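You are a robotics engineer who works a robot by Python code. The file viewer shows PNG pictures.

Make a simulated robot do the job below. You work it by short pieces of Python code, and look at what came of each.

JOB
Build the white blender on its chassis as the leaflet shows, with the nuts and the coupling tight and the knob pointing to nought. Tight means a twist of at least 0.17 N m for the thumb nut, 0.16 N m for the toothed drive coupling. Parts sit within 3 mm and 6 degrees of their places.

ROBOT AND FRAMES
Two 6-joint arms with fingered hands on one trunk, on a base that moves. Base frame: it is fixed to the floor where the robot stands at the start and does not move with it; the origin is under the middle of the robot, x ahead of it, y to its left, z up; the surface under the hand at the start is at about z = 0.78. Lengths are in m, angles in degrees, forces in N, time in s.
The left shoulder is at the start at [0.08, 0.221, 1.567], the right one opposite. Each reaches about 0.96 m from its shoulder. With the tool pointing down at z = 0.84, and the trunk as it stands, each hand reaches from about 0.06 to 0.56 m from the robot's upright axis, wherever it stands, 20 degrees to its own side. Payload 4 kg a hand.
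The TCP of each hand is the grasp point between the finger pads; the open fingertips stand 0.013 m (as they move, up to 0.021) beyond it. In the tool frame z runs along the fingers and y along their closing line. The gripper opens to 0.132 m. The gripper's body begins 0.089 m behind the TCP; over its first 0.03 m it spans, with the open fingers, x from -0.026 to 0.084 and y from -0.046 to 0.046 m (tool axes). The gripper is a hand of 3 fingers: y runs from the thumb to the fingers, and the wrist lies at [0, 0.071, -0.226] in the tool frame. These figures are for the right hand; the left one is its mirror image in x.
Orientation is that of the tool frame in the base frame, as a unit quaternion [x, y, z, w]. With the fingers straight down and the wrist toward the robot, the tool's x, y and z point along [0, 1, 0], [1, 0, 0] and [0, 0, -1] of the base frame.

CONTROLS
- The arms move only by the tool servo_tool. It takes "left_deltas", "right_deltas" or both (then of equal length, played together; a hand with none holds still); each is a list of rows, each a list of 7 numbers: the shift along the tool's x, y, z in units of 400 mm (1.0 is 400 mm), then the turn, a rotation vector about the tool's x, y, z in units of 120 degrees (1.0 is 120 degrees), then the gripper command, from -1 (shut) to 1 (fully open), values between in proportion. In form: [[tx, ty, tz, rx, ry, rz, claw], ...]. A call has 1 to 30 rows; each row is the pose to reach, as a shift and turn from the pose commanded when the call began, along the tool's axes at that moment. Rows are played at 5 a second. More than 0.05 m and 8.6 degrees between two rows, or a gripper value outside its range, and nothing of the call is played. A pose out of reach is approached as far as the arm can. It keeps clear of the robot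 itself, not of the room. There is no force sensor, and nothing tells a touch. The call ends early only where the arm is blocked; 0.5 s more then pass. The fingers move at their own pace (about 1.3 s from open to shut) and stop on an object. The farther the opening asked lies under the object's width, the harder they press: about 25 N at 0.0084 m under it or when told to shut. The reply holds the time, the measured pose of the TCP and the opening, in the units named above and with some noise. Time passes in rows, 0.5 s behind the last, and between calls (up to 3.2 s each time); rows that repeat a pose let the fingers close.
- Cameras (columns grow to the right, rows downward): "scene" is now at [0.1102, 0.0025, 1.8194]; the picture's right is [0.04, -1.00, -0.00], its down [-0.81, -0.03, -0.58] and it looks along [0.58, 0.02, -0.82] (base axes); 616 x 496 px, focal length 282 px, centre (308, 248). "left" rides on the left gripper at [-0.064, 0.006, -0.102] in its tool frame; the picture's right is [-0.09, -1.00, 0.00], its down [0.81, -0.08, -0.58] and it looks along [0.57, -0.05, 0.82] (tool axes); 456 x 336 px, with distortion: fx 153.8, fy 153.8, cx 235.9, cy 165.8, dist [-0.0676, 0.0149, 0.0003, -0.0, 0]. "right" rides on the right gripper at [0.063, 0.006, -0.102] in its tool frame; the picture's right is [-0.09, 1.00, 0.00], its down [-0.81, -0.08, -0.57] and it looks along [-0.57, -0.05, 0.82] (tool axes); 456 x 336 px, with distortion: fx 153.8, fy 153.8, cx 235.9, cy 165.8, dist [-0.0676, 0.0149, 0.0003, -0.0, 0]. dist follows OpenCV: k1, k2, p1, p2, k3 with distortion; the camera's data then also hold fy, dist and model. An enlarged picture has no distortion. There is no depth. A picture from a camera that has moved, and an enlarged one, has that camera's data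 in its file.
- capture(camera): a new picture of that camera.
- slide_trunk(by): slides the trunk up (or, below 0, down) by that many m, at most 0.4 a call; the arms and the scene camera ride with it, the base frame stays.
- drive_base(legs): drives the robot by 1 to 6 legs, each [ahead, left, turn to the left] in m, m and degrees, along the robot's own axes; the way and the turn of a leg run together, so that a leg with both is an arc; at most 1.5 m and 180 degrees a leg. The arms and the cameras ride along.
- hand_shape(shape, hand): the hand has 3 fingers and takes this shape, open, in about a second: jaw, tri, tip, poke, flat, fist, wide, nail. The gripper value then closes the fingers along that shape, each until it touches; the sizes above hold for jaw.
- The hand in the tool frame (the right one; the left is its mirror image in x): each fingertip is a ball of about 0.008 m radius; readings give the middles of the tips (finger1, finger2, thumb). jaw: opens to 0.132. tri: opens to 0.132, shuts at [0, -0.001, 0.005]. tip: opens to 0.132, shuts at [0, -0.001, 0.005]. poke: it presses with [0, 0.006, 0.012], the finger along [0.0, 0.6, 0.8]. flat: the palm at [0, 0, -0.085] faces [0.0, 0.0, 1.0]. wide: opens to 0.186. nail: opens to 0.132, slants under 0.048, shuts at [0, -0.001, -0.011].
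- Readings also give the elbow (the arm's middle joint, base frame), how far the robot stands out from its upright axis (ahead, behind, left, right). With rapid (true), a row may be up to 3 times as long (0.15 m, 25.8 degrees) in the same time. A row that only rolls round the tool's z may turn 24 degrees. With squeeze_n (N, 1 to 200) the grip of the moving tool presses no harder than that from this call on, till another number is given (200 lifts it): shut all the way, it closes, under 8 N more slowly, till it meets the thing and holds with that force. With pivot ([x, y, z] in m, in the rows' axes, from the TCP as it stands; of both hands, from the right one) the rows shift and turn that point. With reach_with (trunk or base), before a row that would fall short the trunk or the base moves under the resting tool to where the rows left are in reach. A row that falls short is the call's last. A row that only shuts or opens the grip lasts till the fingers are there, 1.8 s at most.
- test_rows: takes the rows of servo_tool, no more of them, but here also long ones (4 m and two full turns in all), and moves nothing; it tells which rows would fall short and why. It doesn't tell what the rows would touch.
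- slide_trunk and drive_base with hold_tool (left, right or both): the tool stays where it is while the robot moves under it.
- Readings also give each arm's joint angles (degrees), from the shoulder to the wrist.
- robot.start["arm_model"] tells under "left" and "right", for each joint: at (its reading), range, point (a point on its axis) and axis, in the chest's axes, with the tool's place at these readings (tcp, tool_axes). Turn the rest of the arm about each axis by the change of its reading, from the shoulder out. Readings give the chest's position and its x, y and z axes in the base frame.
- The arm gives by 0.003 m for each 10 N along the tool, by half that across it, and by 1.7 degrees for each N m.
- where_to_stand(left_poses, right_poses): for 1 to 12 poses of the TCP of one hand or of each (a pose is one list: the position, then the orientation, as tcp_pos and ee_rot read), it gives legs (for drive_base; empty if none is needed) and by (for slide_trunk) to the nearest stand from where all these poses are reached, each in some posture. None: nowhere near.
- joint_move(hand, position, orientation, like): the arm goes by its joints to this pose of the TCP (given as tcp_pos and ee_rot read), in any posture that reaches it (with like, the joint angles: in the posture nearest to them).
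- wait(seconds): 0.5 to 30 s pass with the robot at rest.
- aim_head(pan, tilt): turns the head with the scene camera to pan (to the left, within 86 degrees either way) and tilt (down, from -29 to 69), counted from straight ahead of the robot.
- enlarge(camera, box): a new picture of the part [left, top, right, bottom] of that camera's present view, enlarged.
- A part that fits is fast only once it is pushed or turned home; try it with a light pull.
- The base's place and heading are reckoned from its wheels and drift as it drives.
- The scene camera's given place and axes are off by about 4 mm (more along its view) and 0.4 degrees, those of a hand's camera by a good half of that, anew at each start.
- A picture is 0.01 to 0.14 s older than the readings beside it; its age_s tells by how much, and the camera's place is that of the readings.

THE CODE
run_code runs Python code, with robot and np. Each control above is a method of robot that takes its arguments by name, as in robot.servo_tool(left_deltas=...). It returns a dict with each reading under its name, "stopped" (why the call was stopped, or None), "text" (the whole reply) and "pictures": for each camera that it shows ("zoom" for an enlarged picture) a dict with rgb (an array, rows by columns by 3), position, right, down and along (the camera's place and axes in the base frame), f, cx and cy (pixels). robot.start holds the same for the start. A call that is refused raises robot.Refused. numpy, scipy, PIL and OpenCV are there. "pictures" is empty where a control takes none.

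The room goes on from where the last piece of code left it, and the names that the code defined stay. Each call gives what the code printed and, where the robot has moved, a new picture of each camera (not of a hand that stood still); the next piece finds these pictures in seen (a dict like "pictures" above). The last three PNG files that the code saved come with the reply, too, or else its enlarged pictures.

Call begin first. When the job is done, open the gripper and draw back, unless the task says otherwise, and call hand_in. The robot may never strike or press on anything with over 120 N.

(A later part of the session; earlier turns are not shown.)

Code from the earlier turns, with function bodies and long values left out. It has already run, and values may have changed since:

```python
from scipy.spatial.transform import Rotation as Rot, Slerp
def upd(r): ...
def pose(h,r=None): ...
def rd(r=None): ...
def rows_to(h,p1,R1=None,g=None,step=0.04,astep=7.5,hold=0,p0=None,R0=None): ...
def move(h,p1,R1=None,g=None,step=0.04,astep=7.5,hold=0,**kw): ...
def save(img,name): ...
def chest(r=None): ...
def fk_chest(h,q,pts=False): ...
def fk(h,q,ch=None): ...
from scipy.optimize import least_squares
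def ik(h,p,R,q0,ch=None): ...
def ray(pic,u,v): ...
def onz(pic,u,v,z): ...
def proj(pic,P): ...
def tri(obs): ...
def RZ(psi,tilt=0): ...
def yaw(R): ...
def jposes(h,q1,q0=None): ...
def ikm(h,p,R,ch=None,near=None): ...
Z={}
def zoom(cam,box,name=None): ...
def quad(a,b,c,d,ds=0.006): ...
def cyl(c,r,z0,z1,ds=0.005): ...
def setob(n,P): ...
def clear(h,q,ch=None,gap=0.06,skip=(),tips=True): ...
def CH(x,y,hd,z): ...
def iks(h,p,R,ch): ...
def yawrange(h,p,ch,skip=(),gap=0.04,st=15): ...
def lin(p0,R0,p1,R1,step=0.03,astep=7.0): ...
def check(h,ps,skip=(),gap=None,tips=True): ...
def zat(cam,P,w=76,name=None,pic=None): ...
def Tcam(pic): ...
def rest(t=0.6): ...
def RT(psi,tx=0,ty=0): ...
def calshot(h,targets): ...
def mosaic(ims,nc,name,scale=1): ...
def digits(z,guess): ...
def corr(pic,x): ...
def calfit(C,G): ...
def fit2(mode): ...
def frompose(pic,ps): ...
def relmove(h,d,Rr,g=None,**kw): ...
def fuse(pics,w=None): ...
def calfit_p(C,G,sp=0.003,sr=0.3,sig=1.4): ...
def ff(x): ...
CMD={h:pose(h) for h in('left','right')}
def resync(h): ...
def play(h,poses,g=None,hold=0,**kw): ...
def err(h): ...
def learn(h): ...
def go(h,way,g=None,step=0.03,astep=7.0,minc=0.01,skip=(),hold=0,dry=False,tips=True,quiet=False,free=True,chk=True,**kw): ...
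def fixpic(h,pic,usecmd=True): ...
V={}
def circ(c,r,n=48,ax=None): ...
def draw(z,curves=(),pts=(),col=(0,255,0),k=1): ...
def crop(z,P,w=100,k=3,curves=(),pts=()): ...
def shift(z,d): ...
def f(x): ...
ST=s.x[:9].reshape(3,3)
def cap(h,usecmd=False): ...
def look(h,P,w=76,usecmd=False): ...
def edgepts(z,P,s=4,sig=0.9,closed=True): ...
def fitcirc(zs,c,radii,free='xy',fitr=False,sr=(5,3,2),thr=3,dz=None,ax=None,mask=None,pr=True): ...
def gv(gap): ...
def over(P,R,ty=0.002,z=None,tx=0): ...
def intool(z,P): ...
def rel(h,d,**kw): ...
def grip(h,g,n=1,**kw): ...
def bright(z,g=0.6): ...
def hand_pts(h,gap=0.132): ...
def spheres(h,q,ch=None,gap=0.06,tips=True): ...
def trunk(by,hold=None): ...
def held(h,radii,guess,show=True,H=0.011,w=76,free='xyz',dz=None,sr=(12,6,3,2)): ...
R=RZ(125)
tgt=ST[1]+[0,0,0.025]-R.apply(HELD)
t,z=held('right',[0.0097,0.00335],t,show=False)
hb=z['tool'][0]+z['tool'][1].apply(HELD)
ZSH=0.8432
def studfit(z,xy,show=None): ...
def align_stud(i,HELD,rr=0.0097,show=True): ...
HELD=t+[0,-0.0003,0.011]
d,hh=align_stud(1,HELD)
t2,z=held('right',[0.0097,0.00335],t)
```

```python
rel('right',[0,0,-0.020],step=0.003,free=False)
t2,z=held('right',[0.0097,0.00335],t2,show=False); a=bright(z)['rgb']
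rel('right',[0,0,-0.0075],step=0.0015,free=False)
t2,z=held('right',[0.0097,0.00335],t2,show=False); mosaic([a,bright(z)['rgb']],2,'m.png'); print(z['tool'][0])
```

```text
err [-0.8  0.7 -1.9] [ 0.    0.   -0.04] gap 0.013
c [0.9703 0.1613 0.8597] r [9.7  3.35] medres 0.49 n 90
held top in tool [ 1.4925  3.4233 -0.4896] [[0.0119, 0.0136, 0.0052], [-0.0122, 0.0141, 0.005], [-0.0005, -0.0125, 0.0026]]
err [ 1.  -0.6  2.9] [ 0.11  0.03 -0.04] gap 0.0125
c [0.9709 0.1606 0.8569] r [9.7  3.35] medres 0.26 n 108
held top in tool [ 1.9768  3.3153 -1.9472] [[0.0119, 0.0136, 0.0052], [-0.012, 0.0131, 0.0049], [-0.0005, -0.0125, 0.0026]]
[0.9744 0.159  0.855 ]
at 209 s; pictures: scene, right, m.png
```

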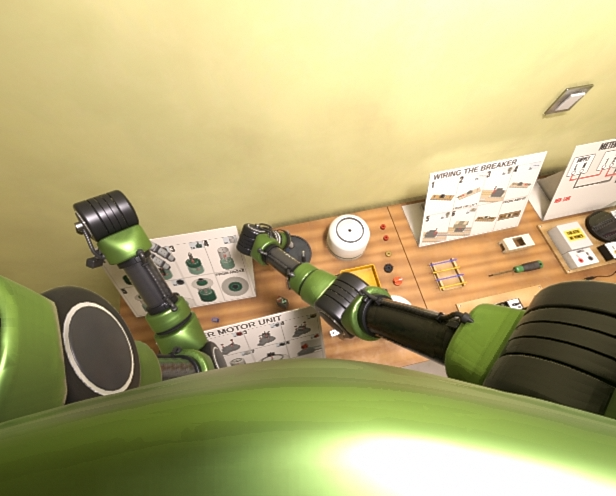

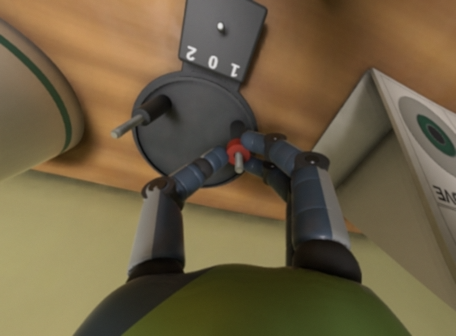

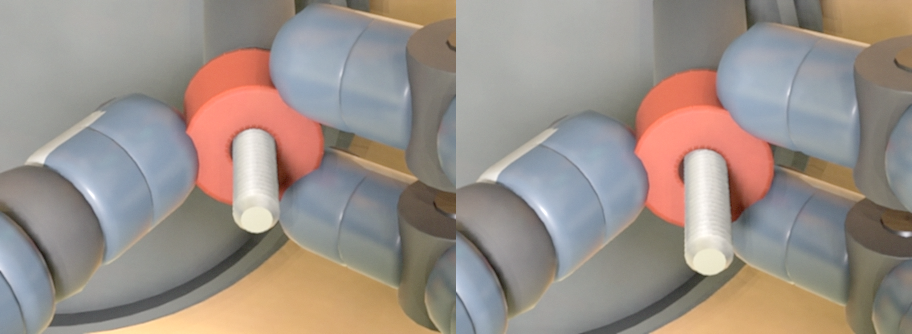

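```python
rel('right',[0,0,0.002],free=False)
grip('right',gv(0.036),2)
rel('right',[0,0,0.06],step=0.015)
go('right',[([0.99,0.10,0.92],RT(120))])
z=look('right',np.r_[ST[1][:2],0.85]); c,_=fitcirc([bright(z)],np.r_[ST[1][:2],0.855],[0.0097],free='xyz',sr=(8,4,2))
mosaic([crop(bright(z),c,200,3,[circ(np.r_[ST[1][:2],0.8552],0.0097)])],1,'m.png')
zoom('scene',[330,215,420,290],'s4');
```

```text
err [ 1.2 -0.5  0.2] [ 0.11  0.03 -0.04] gap 0.0116
gap 0.0367 [[0.0119, 0.0256, 0.0049], [-0.0118, 0.0263, 0.0056], [0.0001, -0.0266, 0.0041]] 
err [-0.6 -1.  -0.5] [ 0.    0.   -0.04] gap 0.0372
check ((0.024, 'chassis', 'hand2'), 0.0, 3, array([-42.,  17.,   0.,  71., -39., -96., -80.]))
err [-0.2 -0.3 -0.7] [0.08 0.14 0.13] gap 0.0372
c [0.972  0.1621 0.853 ] r [9.7] medres 0.25 n 37
at 215 s; pictures: scene, right, m.png
```

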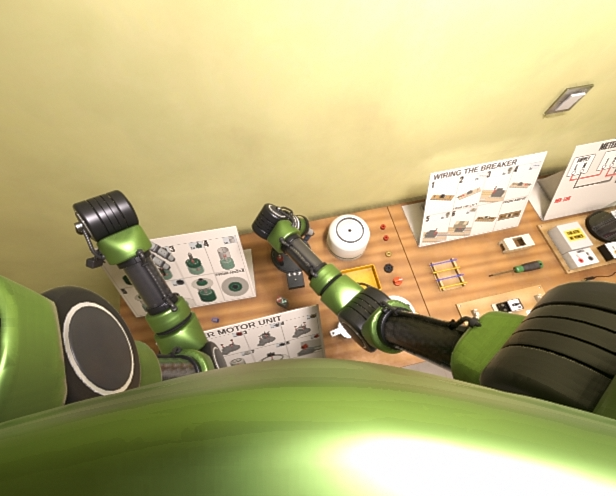

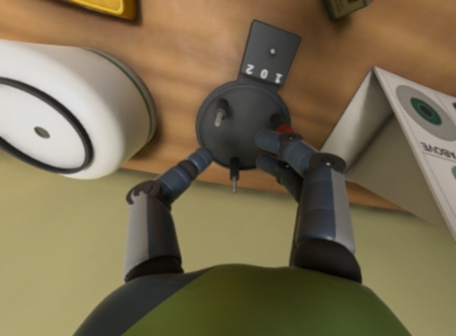

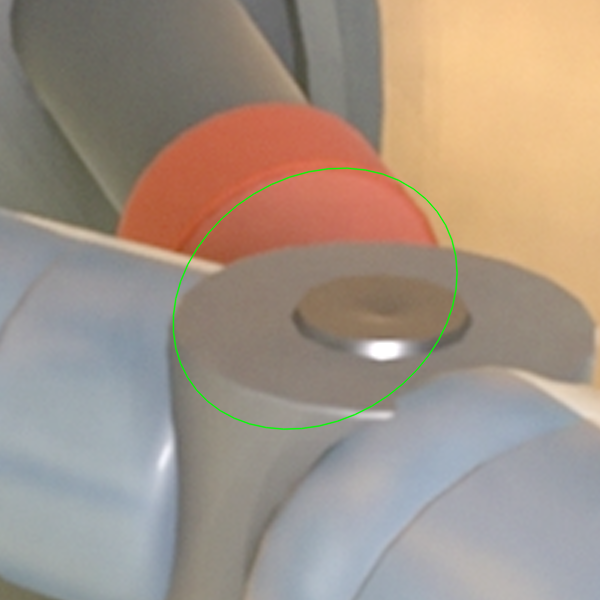

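```python
sc=cap('scene'); s4=Z['s4']; 
for q in([50,15,0,115,-26,-97,-148],[55,25,0,100,-26,-97,-148],[60,10,0,120,-26,-97,-148]):
    c,A=chest(); print(q,fk('left',q)[0],fk('left',q)[2][[3,5]],[clear('left',q,(c+[0,0,dz],A),0.13) for dz in(0,-0.1,-0.15)])
c,A=chest()
for n,p in(('red3',[1.088,-0.243,0.795]),('red2',[1.136,-0.236,0.795]),('nut1',[1.014,-0.243,0.795])):
  for bz in(1.52,1.49,1.46,1.43):
    out=[]
    for psi in(-140,-110,-80,100,125,150):
        ch=(np.r_[c[:2],bz],A); q,e=iks('right',p,RZ(psi),ch)
        if e<0.5: out.append((psi,int(q[3]),clear('right',q,ch,0.036)))
    print(n,bz,out)
```

```text
[50, 15, 0, 115, -26, -97, -148] [0.8562 0.6739 1.1581] [[0.673  0.3828 1.1926]
 [0.8571 0.6021 1.3835]] [(0.072, 'leafB', 'fore'), (-0.024, 'leafB', 'fore'), (-0.058, 'leafB', 'upper')]
[55, 25, 0, 100, -26, -97, -148] [0.8524 0.7408 1.1571] [[0.6977 0.4383 1.2211]
 [0.871  0.6855 1.3863]] [(0.105, 'leafB', 'fore'), (0.012, 'leafB', 'upper'), (-0.031, 'leafB', 'upper')]
[60, 10, 0, 120, -26, -97, -148] [0.7681 0.6876 1.1476] [[0.6383 0.3691 1.1822]
 [0.7815 0.6171 1.373 ]] [(0.064, 'leafB', 'fore'), (-0.023, 'leafB', 'fore'), (-0.049, 'leafB', 'fore')]
red3 1.52 [(-140, 49, (0.027, 'cover', 'hand15')), (-110, 34, (0.013, 'cover', 'hand6')), (100, 39, (0.005, 'cover', 'hand8')), (125, 50, (0.005, 'cover', 'hand8')), (150, 56, (0.019, 'cover', 'hand8'))]
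red3 1.49 [(-140, 58, (0.027, 'cover', 'hand15')), (-110, 47, (0.013, 'cover', 'hand6')), (-80, 28, (0.005, 'cover', 'hand6')), (100, 51, (0.005, 'cover', 'hand8')), (125, 59, (0.005, 'cover', 'hand8')), (150, 64, (0.019, 'cover', 'hand8'))]
red3 1.46 [(-140, 66, (0.018, 'lantern', 'fore')), (-110, 56, (0.013, 'cover', 'hand6')), (-80, 43, (0.005, 'cover', 'hand6')), (100, 60, (0.005, 'cover', 'hand8')), (125, 67, (0.005, 'cover', 'hand8')), (150, 72, (0.01, 'lantern', 'fore'))]
red3 1.43 [(-140, 73, (-0.006, 'lantern', 'fore')), (-110, 64, (0.009, 'lantern', 'fore')), (-80, 53, (0.005, 'cover', 'hand6')), (100, 67, (0.005, 'cover', 'hand8')), (125, 74, (-0.006, 'lantern', 'fore')), (150, 78, (-0.012, 'lantern', 'fore'))]
red2 1.52 [(-140, 27, (0.033, 'cover', 'hand15')), (125, 27, (0.01, 'cover', 'hand8')), (150, 39, (0.015, 'cover', 'hand8'))]
red2 1.49 [(-140, 43, (0.033, 'cover', 'hand15')), (-110, 19, (0.026, 'leafW', 'hand19')), (100, 27, (0.01, 'cover', 'hand7')), (125, 43, (0.01, 'cover', 'hand8')), (150, 51, (0.015, 'cover', 'hand8'))]
red2 1.46 [(-140, 53, (0.033, 'cover', 'hand15')), (-110, 39, (0.026, 'leafW', 'hand19')), (100, 42, (0.01, 'cover', 'hand7')), (125, 53, (0.01, 'cover', 'hand8')), (150, 59, (0.015, 'cover', 'hand8'))]
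red2 1.43 [(-140, 61, (0.014, 'lantern', 'fore')), (-110, 50, (0.026, 'leafW', 'hand19')), (-80, 31, (-0.003, 'leafW', 'hand19')), (100, 52, (0.01, 'cover', 'hand7')), (125, 61, (0.01, 'cover', 'hand8')), (150, 67, (0.005, 'lantern', 'fore'))]
nut1 1.52 [(-140, 67, (0.023, 'cover', 'hand6')), (-110, 59, (0.013, 'cover', 'hand6')), (-80, 49, (0.022, 'cover', 'hand6')), (100, 63, (0.014, 'cover', 'hand8')), (125, 69, (0.025, 'tray', 'hand7')), (150, 72, (0.024, 'tray', 'hand8'))]
nut1 1.49 [(-140, 75, (0.016, 'lantern', 'fore')), (-110, 67, (0.013, 'cover', 'hand6')), (-80, 58, (0.022, 'cover', 'hand6')), (100, 71, (0.014, 'cover', 'hand8')), (125, 76, (0.015, 'lantern', 'fore')), (150, 80, (0.014, 'lantern', 'fore'))]
nut1 1.46 [(-140, 81, (-0.002, 'lantern', 'fore')), (-110, 74, (0.005, 'lantern', 'fore')), (-80, 66, (0.018, 'lantern', 'fore')), (100, 77, (0.004, 'lantern', 'fore')), (125, 83, (-0.002, 'lantern', 'fore')), (150, 86, (-0.004, 'lantern', 'fore'))]
nut1 1.43 [(-140, 87, (-0.019, 'lantern', 'fore')), (-110, 81, (-0.014, 'lantern', 'fore')), (-80, 73, (-0.006, 'lantern', 'fore')), (100, 83, (-0.016, 'lantern', 'fore')), (125, 89, (-0.02, 'lantern', 'fore')), (150, 92, (-0.021, 'lantern', 'fore'))]
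at 215 s; pictures: none, as the robot has not moved
```

```python
setob('wall',quad([1.34,-0.8,0.78],[1.035,0.8,0.78],[1.035,0.8,1.7],[1.34,-0.8,1.7],0.015))
def jgo(h,q1,minc=0.02,g=None):
    ps=jposes(h,q1); c=check(h,ps); print('check',c)
    assert c[0][0]>=minc and c[1]<1
    resync(h); play(h,ps,g); rest(0.5); learn(h)
jgo('left',[55,25,0,100,-26,-97,-148])
go('right',[([1.02,0.03,0.97],RT(135))])
trunk(-0.045,'right')
R=RZ(150)
go('right',[([1.06,-0.20,0.96],R),([1.09,-0.243,0.93],R)])
V['p1']=look('right',[1.088,-0.243,0.79],150); V['p2']=look('right',[1.06,-0.09,0.88],200)
```

```text
check ((0.055, 'leafB', 'fore'), 0.0, 4, array([  55.,   25.,    0.,  100.,  -26.,  -97., -148.]))
check ((0.045, 'chassis', 'hand1'), 0.0, 6, array([ -32.,   10.,    0.,   88.,  -39.,  -88., -105.]))
err [-0.2  0.5  0.2] [ 0.15 -0.06 -0.08] gap 0.0372
left clear after (0.061, 'leafB', 'fore')
None [0.5126, 0.0611, 1.5022]
check ((0.051, 'cover', 'hand2'), 0.0, 6, array([   6.,    9.,    0.,   90.,  -17.,  -63., -154.]))
err [-0.4 -1.5  1.1] [-0.41  0.03  0.26] gap 0.0372
at 225 s; pictures: scene, right, left, 387_zoom.png, 389_zoom.png
```

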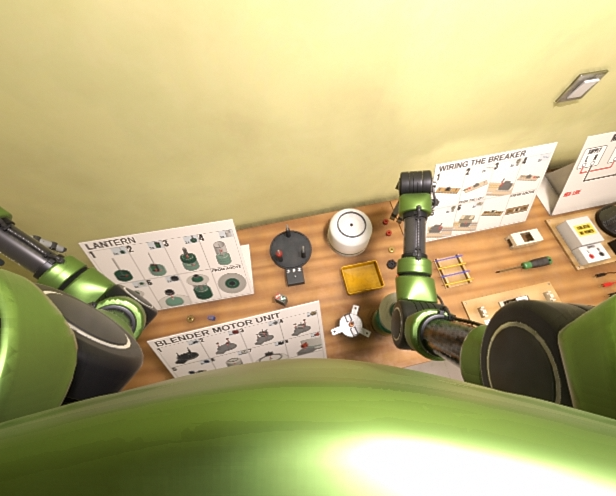

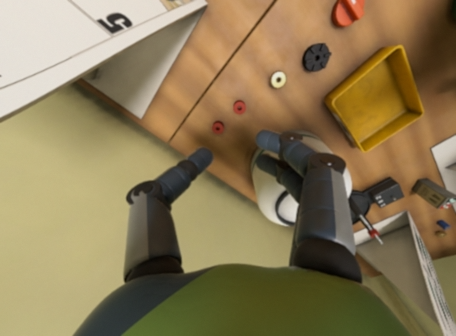

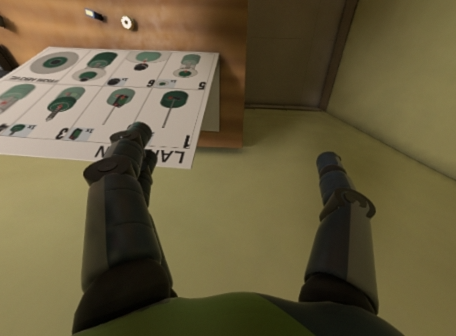

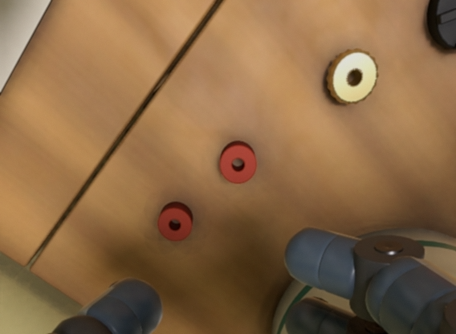

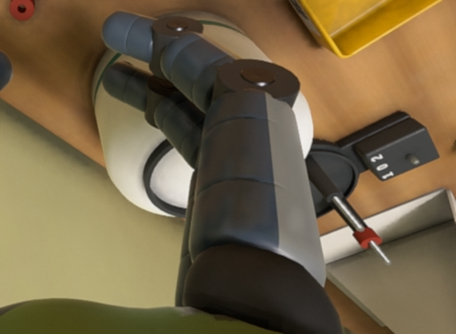

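```python
def pick_round(P,R,radii,ztop,opening,ty=0.002,tz=0.001,h='right',minc=0.005,skip=(),hover=0.03):
    go(h,[(over(P,R,ty,z=P[2]+hover+0.02),R),(over(P,R,ty,z=P[2]+hover),R)],g=gv(opening),step=0.02,minc=minc,skip=skip)
    z=look(h,P); c,_=fitcirc([bright(z)],np.r_[P[:2],ztop],radii,sr=(12,6,3,2)); t=intool(z,c); print(t*1000)
    go(h,[(CMD[h][0]+R.apply(t-[0,ty,tz+0.009]),R)],step=0.008,minc=minc,skip=skip)
    z=look(h,c); c,_=fitcirc([bright(z)],c,radii,sr=(8,4,2)); t=intool(z,c); print(t*1000)
    save(draw(bright(z),[circ(c,r) for r in radii]),'m.png')
    return R.apply(t-[0,ty,tz])
G3=onz(V['p1'],237.5,164,0.7935); G2=onz(V['p1'],175,224,0.7935); N1=onz(V['p1'],355,76,0.794); print(G3,G2,N1)
d=pick_round(G3,R,[0.0097,0.00335],0.7935,0.033); print(d)
```

```text
[ 1.0808 -0.2445  0.7935] [ 1.1289 -0.238   0.7935] [ 1.0117 -0.2454  0.794 ]
check ((0.022, 'cover', 'hand8'), 0.0, 3, array([   6.,   10.,    0.,   72.,  -21.,  -46., -147.]))
err [-0.1  0.6 -1.6] [0.  0.  0.1] gap 0.0321
c [ 1.0804 -0.2451  0.7935] r [9.7  3.35] medres 0.24 n 143
[ 0.0953  1.317  29.0153]
check ((0.023, 'cover', 'hand8'), 0.0, 2, array([   7.,   11.,    0.,   67.,  -22.,  -42., -145.]))
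err [-0.1 -0.1 -1. ] [0.  0.  0.1] gap 0.0321
c [ 1.0802 -0.244   0.7935] r [9.7  3.35] medres 0.25 n 138
[-0.6014  3.4738 10.1921]
[-0.001   0.0013 -0.0092]
at 229 s; pictures: scene, right, m.png
```

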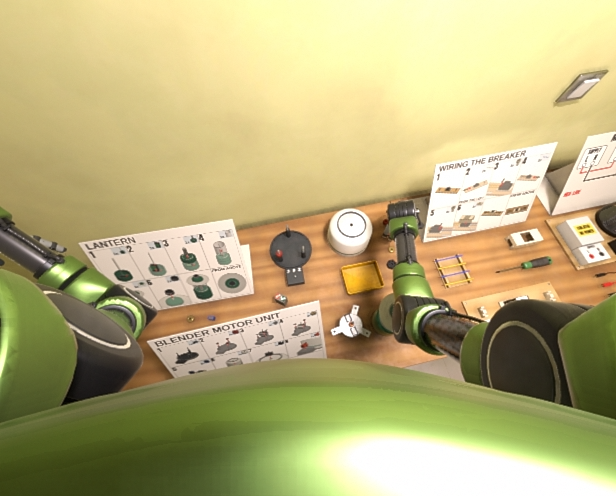

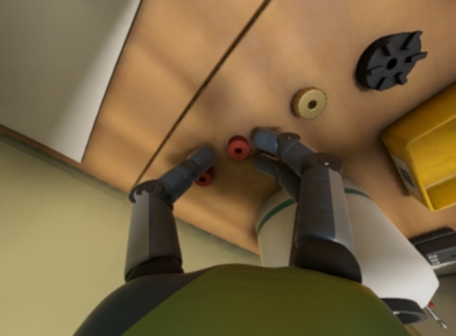

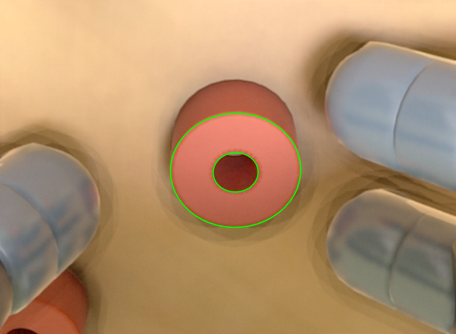

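```python
rel('right',d,step=0.004,free=False)
grip('right',gv(0.021),2,squeeze_n=8)
grip('right',gv(0.0115),3)
rel('right',[0,0,0.005],step=0.003); r=rest(1.5); print(r['right_fingertips'])
rel('right',[0,0,0.02],step=0.006)
t,z=held('right',[0.0097,0.00335],[0,0.003,0.001])
```

```text
err [ 1.1 -2.1  0.9] [0.   0.   0.08] gap 0.0321
gap 0.0205 [[0.0118, 0.0194, 0.0048], [-0.0119, 0.0192, 0.0054], [0.0, -0.0191, 0.0038]] 
gap 0.0155 [[0.0119, 0.014, 0.0051], [-0.0131, 0.0134, 0.0046], [0.0003, -0.0141, 0.0025]] 
err [ 1.2 -0.8  1.4] [0.   0.   0.08] gap 0.0135
[[0.0117, 0.0136, 0.0054], [-0.0118, 0.013, 0.0038], [0.0002, -0.0138, 0.004]]
err [ 0.  -1.9  0.7] [0.   0.   0.06] gap 0.0138
c [ 1.0791 -0.2458  0.8203] r [9.7  3.35] medres 0.23 n 118
held top in tool [1.6527 2.723  0.3686] [[0.0118, 0.0131, 0.005], [-0.0125, 0.0137, 0.0038], [0.0004, -0.0141, 0.0031]]
at 238 s; pictures: scene, right, m.png
```

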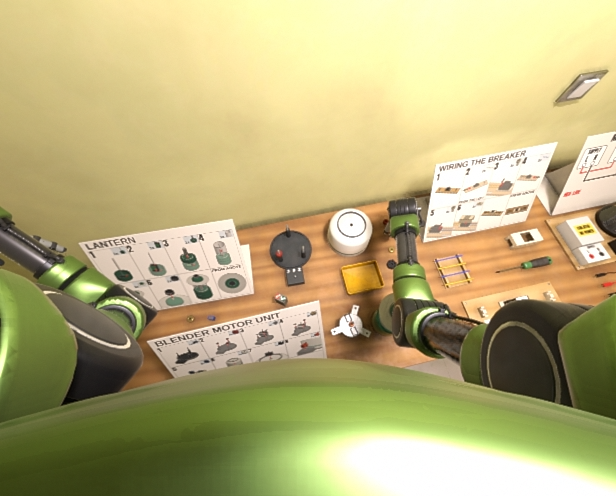

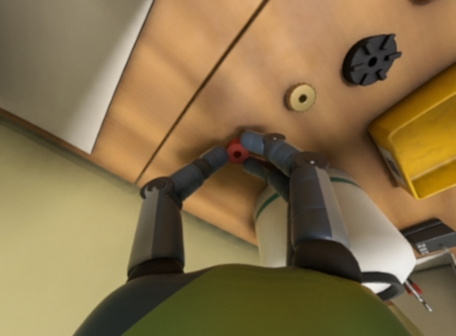

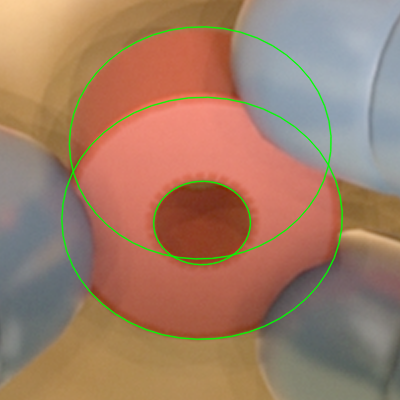

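```python
HELD=t+[0,0,0.0113]; R=RZ(140); tgt=ST[2]+[0,0,0.022]-R.apply(HELD)
go('right',[(CMD['right'][0]*[1,1,0]+[0,0,0.92],None),([1.06,-0.10,0.925],RT(145)),([tgt[0],tgt[1],0.92],R),(tgt,R)],step=0.018,astep=5,minc=0.008)
t,z=held('right',[0.0097,0.00335],t,show=False); HELD=t+[0,0,0.0113]
d,hh=align_stud(2,HELD)
assert np.linalg.norm(d)<0.004
rel('right',d+[0,0,0.003-hh],step=0.008)
d,hh=align_stud(2,HELD)
```

```text
check ((0.022, 'cover', 'hand8'), 0.0, 4, array([-39.,  28.,   0.,  61., -39., -81., -98.]))
err [ 0.2 -0.8  0.7] [-0.05  0.1   0.05] gap 0.0125
c [1.0678 0.1356 0.9094] r [9.7  3.35] medres 0.24 n 121
held top in tool [1.1909 3.0017 1.4789] [[0.0118, 0.0136, 0.0049], [-0.012, 0.0135, 0.0047], [0.0004, -0.0141, 0.0031]]
stud - held (mm) [ 0.88 -0.05] bottom above tip 21.6 stud vs model [ 0.13 -0.36]
err [-0.3  0.9  1.6] [-0.04  0.08  0.15] gap 0.0136
stud - held (mm) [-0.95 -1.  ] bottom above tip 4.1 stud vs model [-0.23  0.66]
at 247 s; pictures: scene, right, m.png
```

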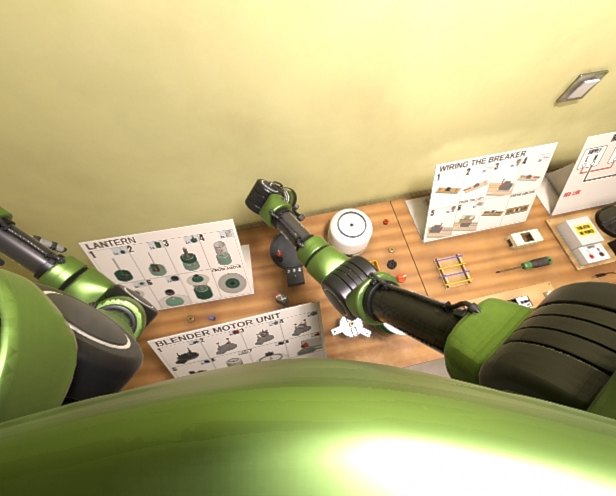

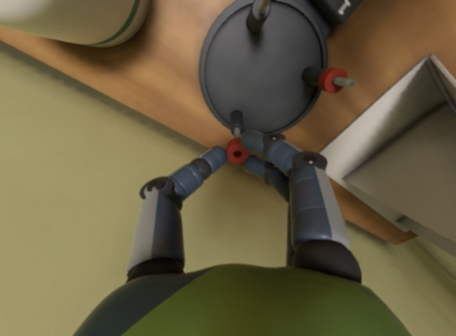

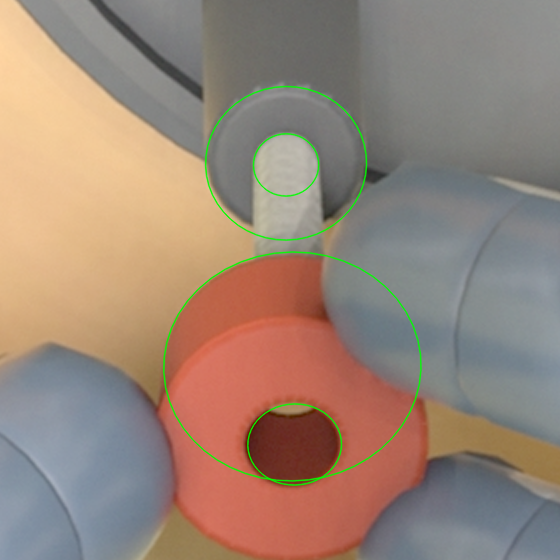

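```python
def fine(i,HELD,d,hh,rr=0.0097,n=4,hgt=0.002):
    for k in range(n):
        rel('right',d*0.75+[0,0,(hgt-hh)*0.6],step=0.002,quiet=True)
        d,hh=align_stud(i,HELD,rr)
        if np.linalg.norm(d)<0.00045: break
    return d,hh
d,hh=fine(2,HELD,d,hh)
assert np.linalg.norm(d)<0.0008
rel('right',d*0.5+[0,0,-hh-0.007],step=0.0015,free=False)
t2,z=held('right',[0.0097,0.00335],t)
```

```text
stud - held (mm) [-0.29 -0.32] bottom above tip 2.3 stud vs model [ 0.7  -1.12]
err [1.2 1.6 6.1] [0.08 0.1  0.01] gap 0.0133
c [1.0722 0.1393 0.8855] r [9.7  3.35] medres 0.63 n 74
held top in tool [-1.7642  3.0762  2.1395] [[0.0113, 0.013, 0.0031], [-0.0123, 0.0145, 0.0045], [-0.0003, -0.0128, 0.0028]]
at 250 s; pictures: scene, right, m.png
```

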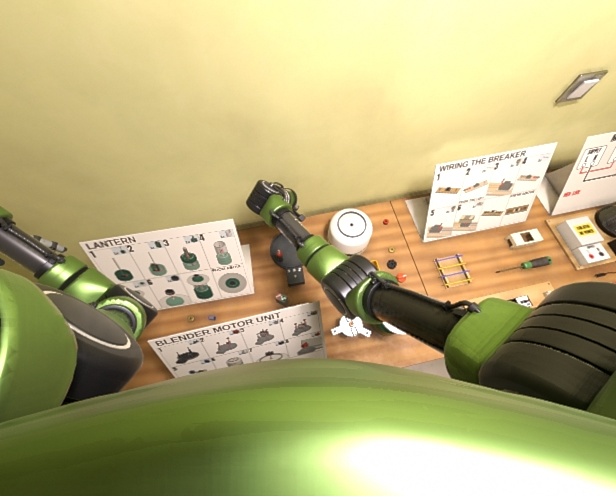

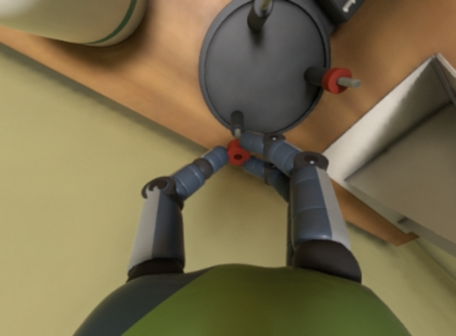

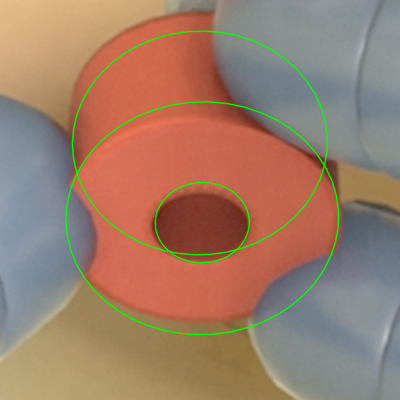

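```python
rel('right',[0,0,0.009],step=0.002,free=False)
t2,z=held('right',[0.0097,0.00335],t,show=False)
p,Rt=z['tool']; zb=bright(z)
best=[]
for ty in(0,-5,-10,-15,-20,5,10,15):
    ax=Rt*Rot.from_euler('y',ty,degrees=True)*Rot.from_euler('x',180,degrees=True); print(ty,end=' ')
    c,_=fitcirc([zb],p+Rt.apply(t2),[0.0097,0.00335],free='xyz',sr=(8,4,2),ax=ax)
save(draw(zb,k=2),'m.png')
```

```text
err [ 0.6 -1.1  1.1] [-0.02  0.05 -0.14] gap 0.0127
c [1.0701 0.1357 0.8899] r [9.7  3.35] medres 0.29 n 123
held top in tool [-0.0596  3.1072  1.5625] [[0.0121, 0.014, 0.0062], [-0.0123, 0.0145, 0.0045], [0.0005, -0.014, 0.0033]]
0 c [1.07   0.1357 0.89  ] r [9.7  3.35] medres 0.29 n 124
-5 c [1.0713 0.137  0.8869] r [9.7  3.35] medres 0.65 n 107
-10 c [1.0729 0.1386 0.8833] r [9.7  3.35] medres 0.75 n 96
-15 c [1.074  0.1397 0.8807] r [9.7  3.35] medres 0.91 n 94
-20 c [1.0753 0.1409 0.8776] r [9.7  3.35] medres 0.89 n 92
5 c [1.0691 0.1347 0.8923] r [9.7  3.35] medres 0.24 n 119
10 c [1.0679 0.1335 0.8953] r [9.7  3.35] medres 0.64 n 103
15 c [1.0688 0.1344 0.8926] r [9.7  3.35] medres 0.64 n 80
at 252 s; pictures: scene, right, m.png
```

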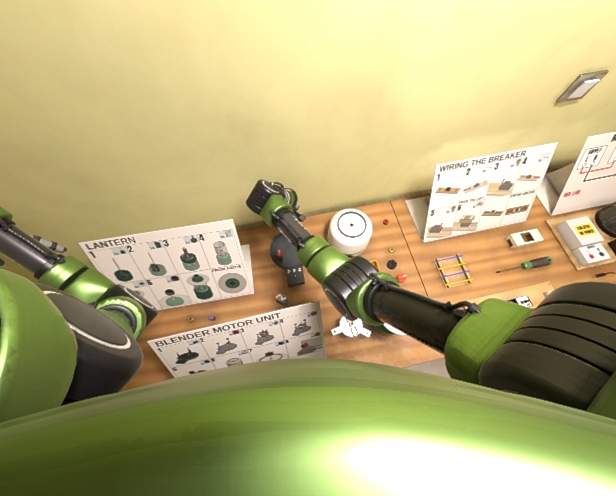

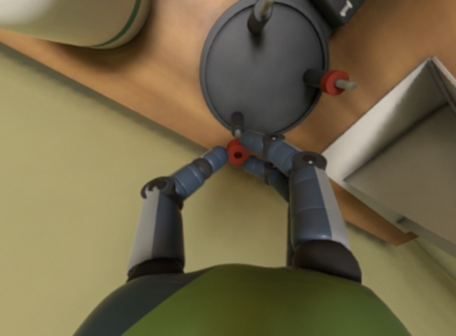

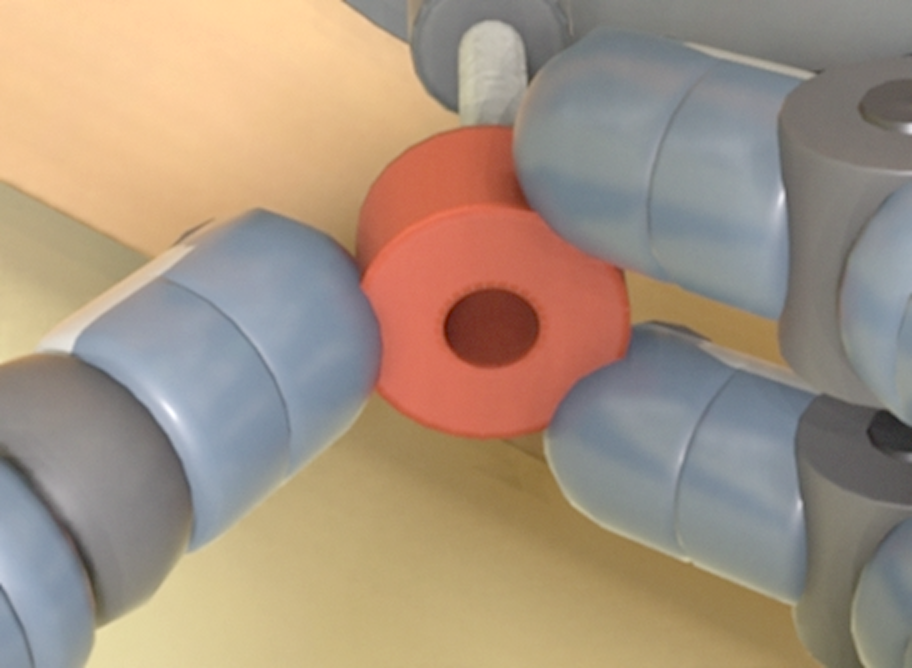

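```python
def heldfit(z,guess,r=0.0097,rh=0.00335,H=0.0115,zfix=None,sr=(6,3,2),pr=True):
    "top centre (tool) and tilt; angles of circ() in tool axes: 0=+x, 90=+y"
    p,Rt=z['tool']; zb=bright(z); a=np.arange(72)*5.0
    inr=lambda lo,hi:((a-lo)%360<=(hi-lo)%360)
    M=[inr(-55,5)|inr(75,100)|inr(150,230),a>=0,inr(-75,5)]
    def cs(x):
        T=Rt*Rot.from_rotvec([x[3],x[4],0]); c=p+Rt.apply(x[:3])
        return [circ(c,r,72,T),circ(c,rh,72,T),circ(c+T.apply([0,0,H]),r,72,T)]
    x=np.r_[guess[:3],0,0] if len(guess)==3 else np.array(guess,float)
    for s in sr:
        E=[edgepts(zb,C_,s) for C_ in cs(x)]
        def f(x): return np.concatenate([((proj(z,C_)-e)*n).sum(1)*m*np.clip(g/3-0.7,0,1)*w for C_,(e,n,g),m,w in zip(cs(x),E,M,(1,0.5,1))]+[[0 if zfix is None else (x[2]-zfix)/0.0002]])
        o=least_squares(f,x,x_scale=[.001,.001,.001,.02,.02],loss='cauchy',f_scale=0.7); x=o.x
    b=x[:3]+Rot.from_rotvec([x[3],x[4],0]).apply([0,0,H])
    if pr: print('top',(x[:3]*1000).round(2),'tilt',np.degrees(x[3:]).round(1),'bottom',(b*1000).round(2))
    return x,b,cs(x)
def align2(i,x,show=True,**kw):
    z=look('right',ST[i]+[0,0,-0.003]); x,b,cs=heldfit(z,x,**kw); c=studfit(z,ST[i]); hb=z['tool'][0]+z['tool'][1].apply(b)
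    d=c-hb; dt=z['tool'][1].inv().apply(np.r_[d[:2],0]); print('stud - held, tool xy (mm)',(dt[:2]*1000).round(2),'bottom above tip',round((hb[2]-ST[i][2])*1000,1),'stud vs model',((c-ST[i])[:2]*1000).round(2))
    if show: mosaic([crop(bright(z),ST[i]+[0,0,-0.002],300,2,[circ(c,0.003),circ(c,0.0074)]+cs)],1,'m.png')
    return np.r_[d[:2],0],hb[2]-ST[i][2],x
d,hh,x=align2(2,t2)
```

```text
top [0.92 3.12 0.02] tilt [0.3 2.4] bottom [ 1.4   3.05 11.51]
stud - held, tool xy (mm) [-0.41  0.88] bottom above tip 3.5 stud vs model [ 0.24 -0.44]
at 252 s; pictures: m.png
```

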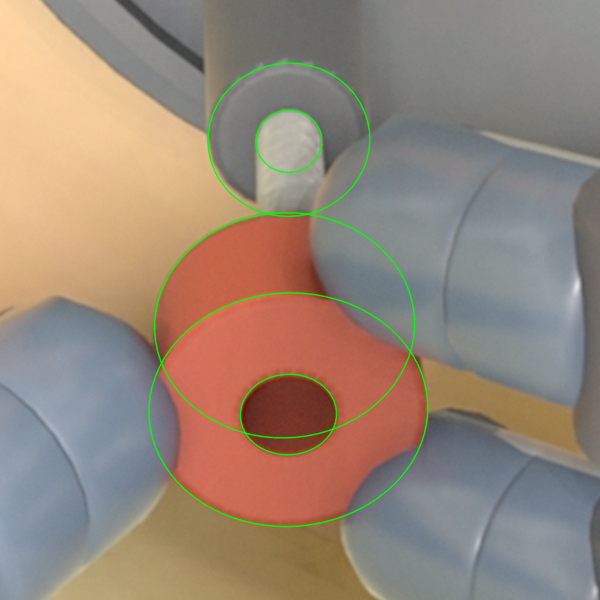

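```python
BIAS=np.array([0.0005,0,0])
def fine(i,x,d,hh,n=4,hgt=0.0015,**kw):
    R=CMD['right'][1]; d=d+R.apply(BIAS)
    for k in range(n):
        rel('right',d*0.75+[0,0,(hgt-hh)*0.6],step=0.002,quiet=True)
        d,hh,x=align2(i,x,**kw); d=d+R.apply(BIAS)
        if np.linalg.norm(d)<0.0004: break
    return d,hh,x
d,hh,x=fine(2,x,d,hh)
assert np.linalg.norm(d)<0.0008
rel('right',d*0.5+[0,0,-hh-0.004],step=0.001,free=False)
d,hh,x2=align2(2,x)
```

```text
top [0.95 3.09 0.01] tilt [0.7 3. ] bottom [ 1.56  2.96 11.5 ]
stud - held, tool xy (mm) [-0.2  -0.38] bottom above tip 2.0 stud vs model [ 0.2  -0.17]
top [0.9  3.09 0.11] tilt [0.8 3. ] bottom [ 1.5   2.93 11.59]
stud - held, tool xy (mm) [-0.1  -0.36] bottom above tip 1.9 stud vs model [ 0.18 -0.2 ]
top [ 0.92  2.96 -0.26] tilt [0.2 5.2] bottom [ 1.97  2.93 11.2 ]
stud - held, tool xy (mm) [-1.56  0.34] bottom above tip 3.1 stud vs model [ 0.56 -0.73]
top [0.9  3.03 0.7 ] tilt [-1.9  6.8] bottom [ 2.26  3.4  12.12]
stud - held, tool xy (mm) [-0.91  0.52] bottom above tip 0.0 stud vs model [ 0.51 -0.48]
err [ 0.6 -0.3 -0.9] [-0.01  0.02  0.08] gap 0.0112
top [0.94 3.17 0.45] tilt [-0.8  6.8] bottom [ 2.3   3.32 11.87]
stud - held, tool xy (mm) [-1.26  0.1 ] bottom above tip -4.2 stud vs model [0.71 0.3 ]
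at 259 s; pictures: scene, right, m.png
```

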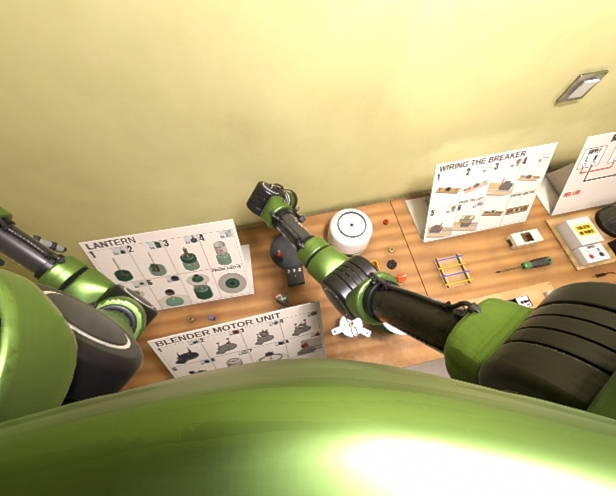

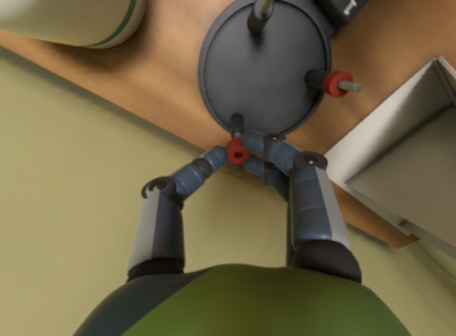

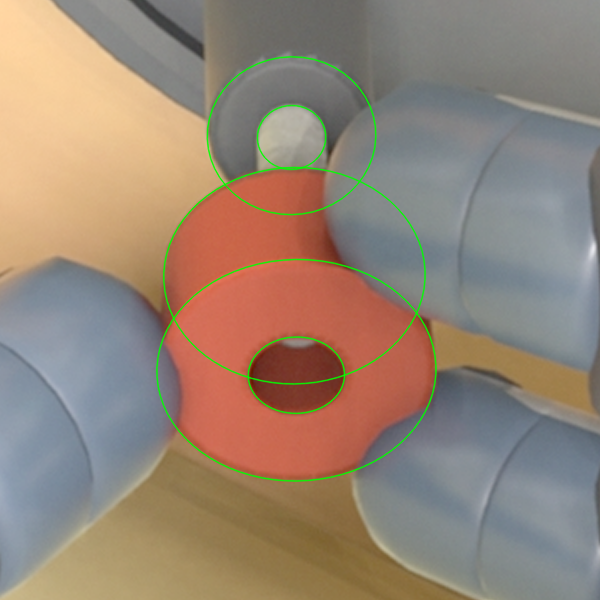

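```python
R=CMD['right'][1]
rel('right',R.apply([0.0007,0,0.003]),step=0.001,free=False)
rel('right',R.apply([0,0,0.006]),step=0.0015,free=False)
z=look('right',CMD['right'][0]); x3,b,cs=heldfit(z,x2); save(draw(bright(z),cs),'m.png')
```

```text
err [-0.1 -1.1  0.2] [-0.01  0.02  0.08] gap 0.0122
err [0.3 0.2 1.7] [-0.01  0.02  0.08] gap 0.0121
top [ 1.4   2.74 -0.19] tilt [-1.   2.3] bottom [ 1.87  2.95 11.3 ]
at 263 s; pictures: scene, right, m.png
```

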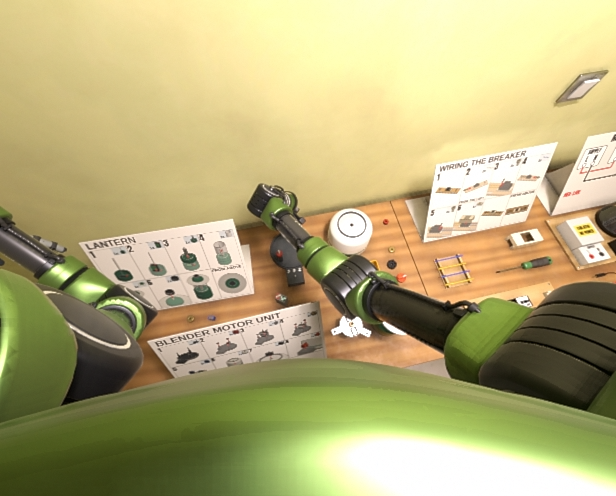

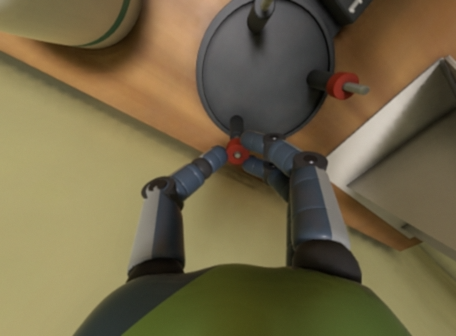

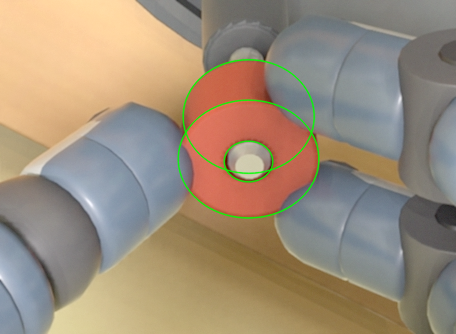

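```python
print(z['tool'][0],intool(z,onz(z,249.5,166.5,ST[2][2]))*1000)
rel('right',[0,0,0.856-z['tool'][0][2]],step=0.003,free=False)
rel('right',[0,0,-0.0035],step=0.001,free=False); print(pose('right')[0])
z=look('right',CMD['right'][0]); a=bright(z)['rgb']
rel('right',[0,0,0.002],free=False)
grip('right',gv(0.034),2)
rel('right',[0,0,0.06],step=0.015)
R=RZ(150)
go('right',[([1.07,0.0,0.935],RT(145)),([1.12,-0.235,0.93],R)],step=0.03)
d=pick_round(G2,R,[0.0097,0.00335],0.7935,0.034); print(d)
save(a,'a.png')
```

```text
[1.0713 0.134  0.8767] [0.2917 2.8563 0.2378]
err [ 0.4 -0.4 -0.8] [-0.01  0.02  0.08] gap 0.0116
err [-0.7 -0.3  0.6] [-0.01  0.02 -0.08] gap 0.0133
[1.0707 0.134  0.8522]
err [-0.  -0.9  0.7] [-0.01  0.02 -0.08] gap 0.0119
gap 0.0338 [[0.0117, 0.0251, 0.0048], [-0.0121, 0.025, 0.0047], [-0.0003, -0.0259, 0.0038]] 
err [-0.4  0.9  0.4] [-0.01  0.02 -0.08] gap 0.0338
check ((0.027, 'chassis', 'hand2'), 0.0, 6, array([   5.,   14.,    0.,   84.,  -18.,  -62., -152.]))
err [-1.6  2.4  2.4] [ 0.16 -0.04 -0.41] gap 0.0338
check ((0.018, 'cover', 'hand8'), 0.0, 5, array([   5.,   18.,    0.,   59.,  -23.,  -43., -143.]))
err [-1.4 -0.6  0.2] [ 0.11 -0.2   0.  ] gap 0.0338
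c [ 1.1297 -0.2379  0.7935] r [9.7  3.35] medres 0.29 n 142
[-1.3549  1.6297 29.6277]
check ((0.016, 'cover', 'hand8'), 0.0, 2, array([   5.,   20.,    0.,   53.,  -25.,  -39., -140.]))
err [ 0.6  0.5 -0.7] [ 0.11 -0.2   0.  ] gap 0.0338
c [ 1.1294 -0.2381  0.7935] r [9.7  3.35] medres 0.27 n 136
[ 1.6686  2.0049 10.1412]
[-0.0008 -0.0014 -0.0091]
at 280 s; pictures: scene, right, m.png, a.png
```

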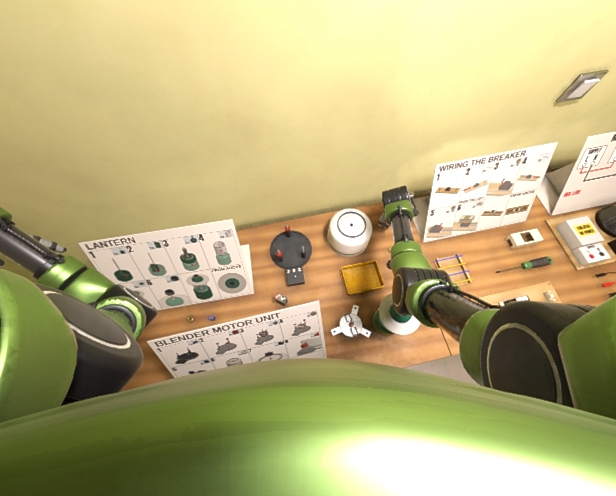

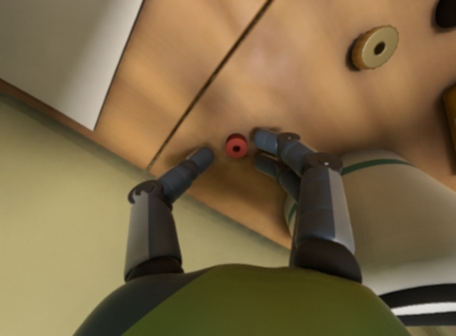

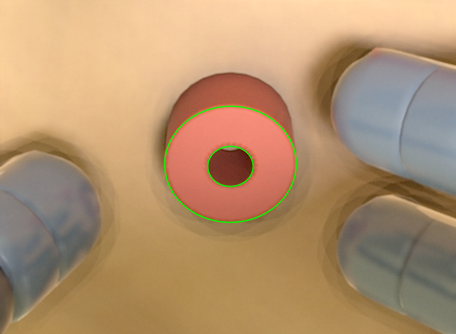

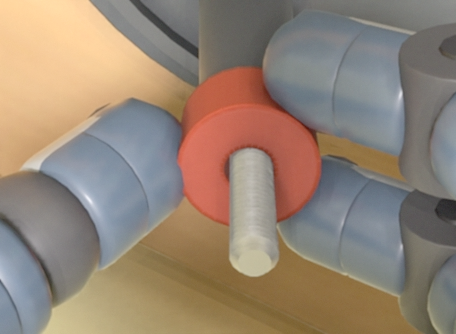

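```python
rel('right',R.apply([0.0006,-0.0008,0.0091]),step=0.004,free=False)
grip('right',gv(0.021),2,squeeze_n=8)
grip('right',gv(0.0115),3)
rel('right',[0,0,0.005],step=0.003); r=rest(1.5); print(r['right_fingertips'])
rel('right',[0,0,0.02],step=0.006)
z=look('right',CMD['right'][0]); x,b,cs=heldfit(z,[0.001,0.003,0.0005],sr=(10,6,3,2)); save(draw(bright(z),cs),'a.png')
assert np.linalg.norm(x[:3]-[0.001,0.003,0.0005])<0.003
R=RZ(140); tgt=ST[0]+[0,0,0.022]-R.apply(b)
go('right',[(CMD['right'][0]*[1,1,0]+[0,0,0.92],None),([1.06,-0.10,0.925],RT(145)),([tgt[0],tgt[1],0.92],R),(tgt,R)],step=0.018,astep=5,minc=0.008)
d,hh,x=align2(0,x)
assert np.linalg.norm(d)<0.004
rel('right',d+[0,0,0.005-hh],step=0.008)
d,hh,x=align2(0,x)
```

```text
err [ 0.9 -0.1 -0.1] [ 0.09 -0.16  0.  ] gap 0.0342
gap 0.0209 [[0.0117, 0.0154, 0.0037], [-0.0116, 0.0161, 0.0033], [0.0003, -0.0147, 0.002]] 
gap 0.0147 [[0.0117, 0.0124, 0.0032], [-0.0121, 0.0151, 0.004], [-0.0006, -0.0129, 0.0031]] 
err [-0.7  0.  -1.3] [ 0.09 -0.16  0.  ] gap 0.0108
[[0.0119, 0.0138, 0.0051], [-0.0125, 0.0146, 0.0055], [-0.0005, -0.0142, 0.004]]
err [ 0.2 -1.4 -1.7] [ 0.07 -0.13  0.  ] gap 0.0105
top [ 1.92  3.61 -0.34] tilt [ 0.6 -2.8] bottom [ 1.36  3.48 11.15]
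check ((0.018, 'cover', 'hand8'), 0.0, 5, array([ -40.,   10.,    0.,   86.,  -39.,  -88., -102.]))
err [ 1.2  0.8 -0.6] [-0.15  0.06  0.16] gap 0.0109
top [ 2.22  3.71 -0.37] tilt [ 2.8 -2.4] bottom [ 1.74  3.16 11.11]
stud - held, tool xy (mm) [2.03 0.35] bottom above tip 21.4 stud vs model [-0.65 -1.07]
err [ 1.9  0.1 -1.2] [-0.12  0.04  0.13] gap 0.011
top [2.25 3.55 0.03] tilt [ 0.4 -4. ] bottom [ 1.45  3.48 11.5 ]
stud - held, tool xy (mm) [ 0.62 -0.21] bottom above tip 3.7 stud vs model [-0.24 -1.34]
at 298 s; pictures: scene, right, a.png, m.png
```

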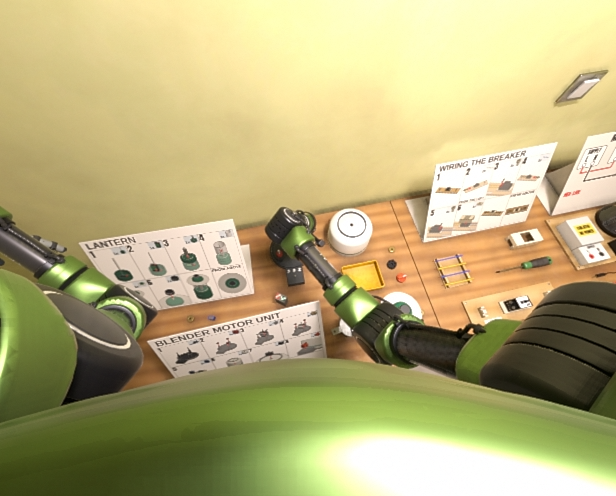

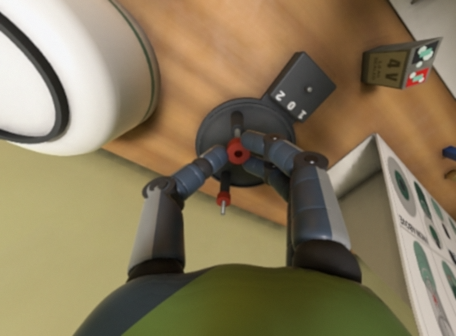

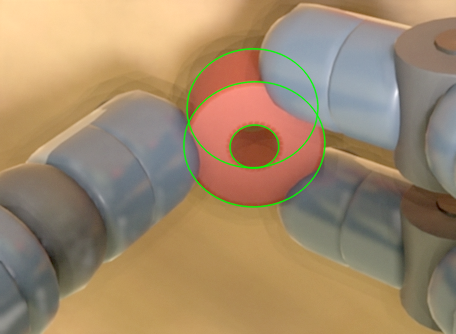

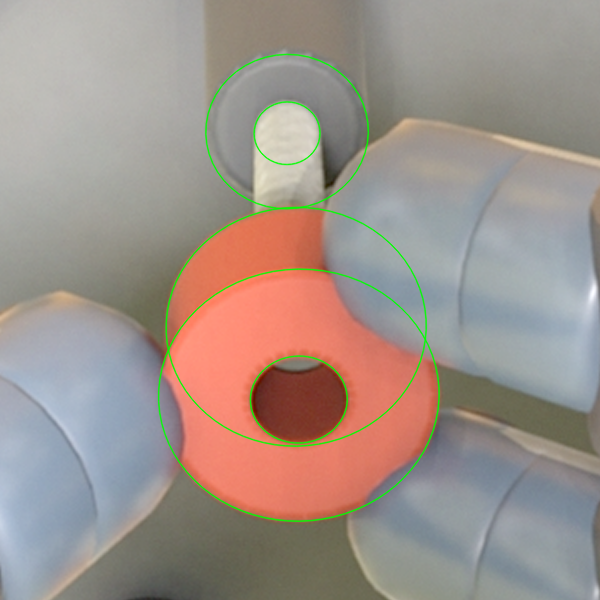

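```python
d,hh,x=fine(0,x,d,hh,hgt=0.003)
assert np.linalg.norm(d)<0.0009
rel('right',d*0.5+[0,0,-hh-0.004],step=0.001,free=False)
d,hh,x2=align2(0,x)
```

```text
top [2.25 3.69 0.01] tilt [ 2.6 -2.3] bottom [ 1.78  3.17 11.49]
stud - held, tool xy (mm) [-0.98  0.72] bottom above tip 5.0 stud vs model [ 0.26 -0.75]
top [ 2.27  3.77 -0.13] tilt [ 3.2 -3.8] bottom [ 1.51  3.13 11.33]
stud - held, tool xy (mm) [-1.01 -0.05] bottom above tip 2.0 stud vs model [-0.23 -0.4 ]
top [ 2.27  3.64 -0.26] tilt [ 3.1 -0.1] bottom [ 2.25  3.01 11.22]
stud - held, tool xy (mm) [-1.3  -0.59] bottom above tip 4.1 stud vs model [-0.69 -0.85]
top [ 2.33  3.66 -0.31] tilt [ 3.8 -1.9] bottom [ 1.95  2.9  11.16]
stud - held, tool xy (mm) [-0.48  0.24] bottom above tip 3.5 stud vs model [ 0.07 -0.51]
err [-0.3  0.2  0.6] [-0.04  0.01  0.04] gap 0.0127
top [ 2.38  3.88 -0.6 ] tilt [ 3.3 -2.6] bottom [ 1.86  3.22 10.87]
stud - held, tool xy (mm) [-0.8   0.14] bottom above tip -3.6 stud vs model [-1.13 -0.39]
at 306 s; pictures: scene, right, m.png
```

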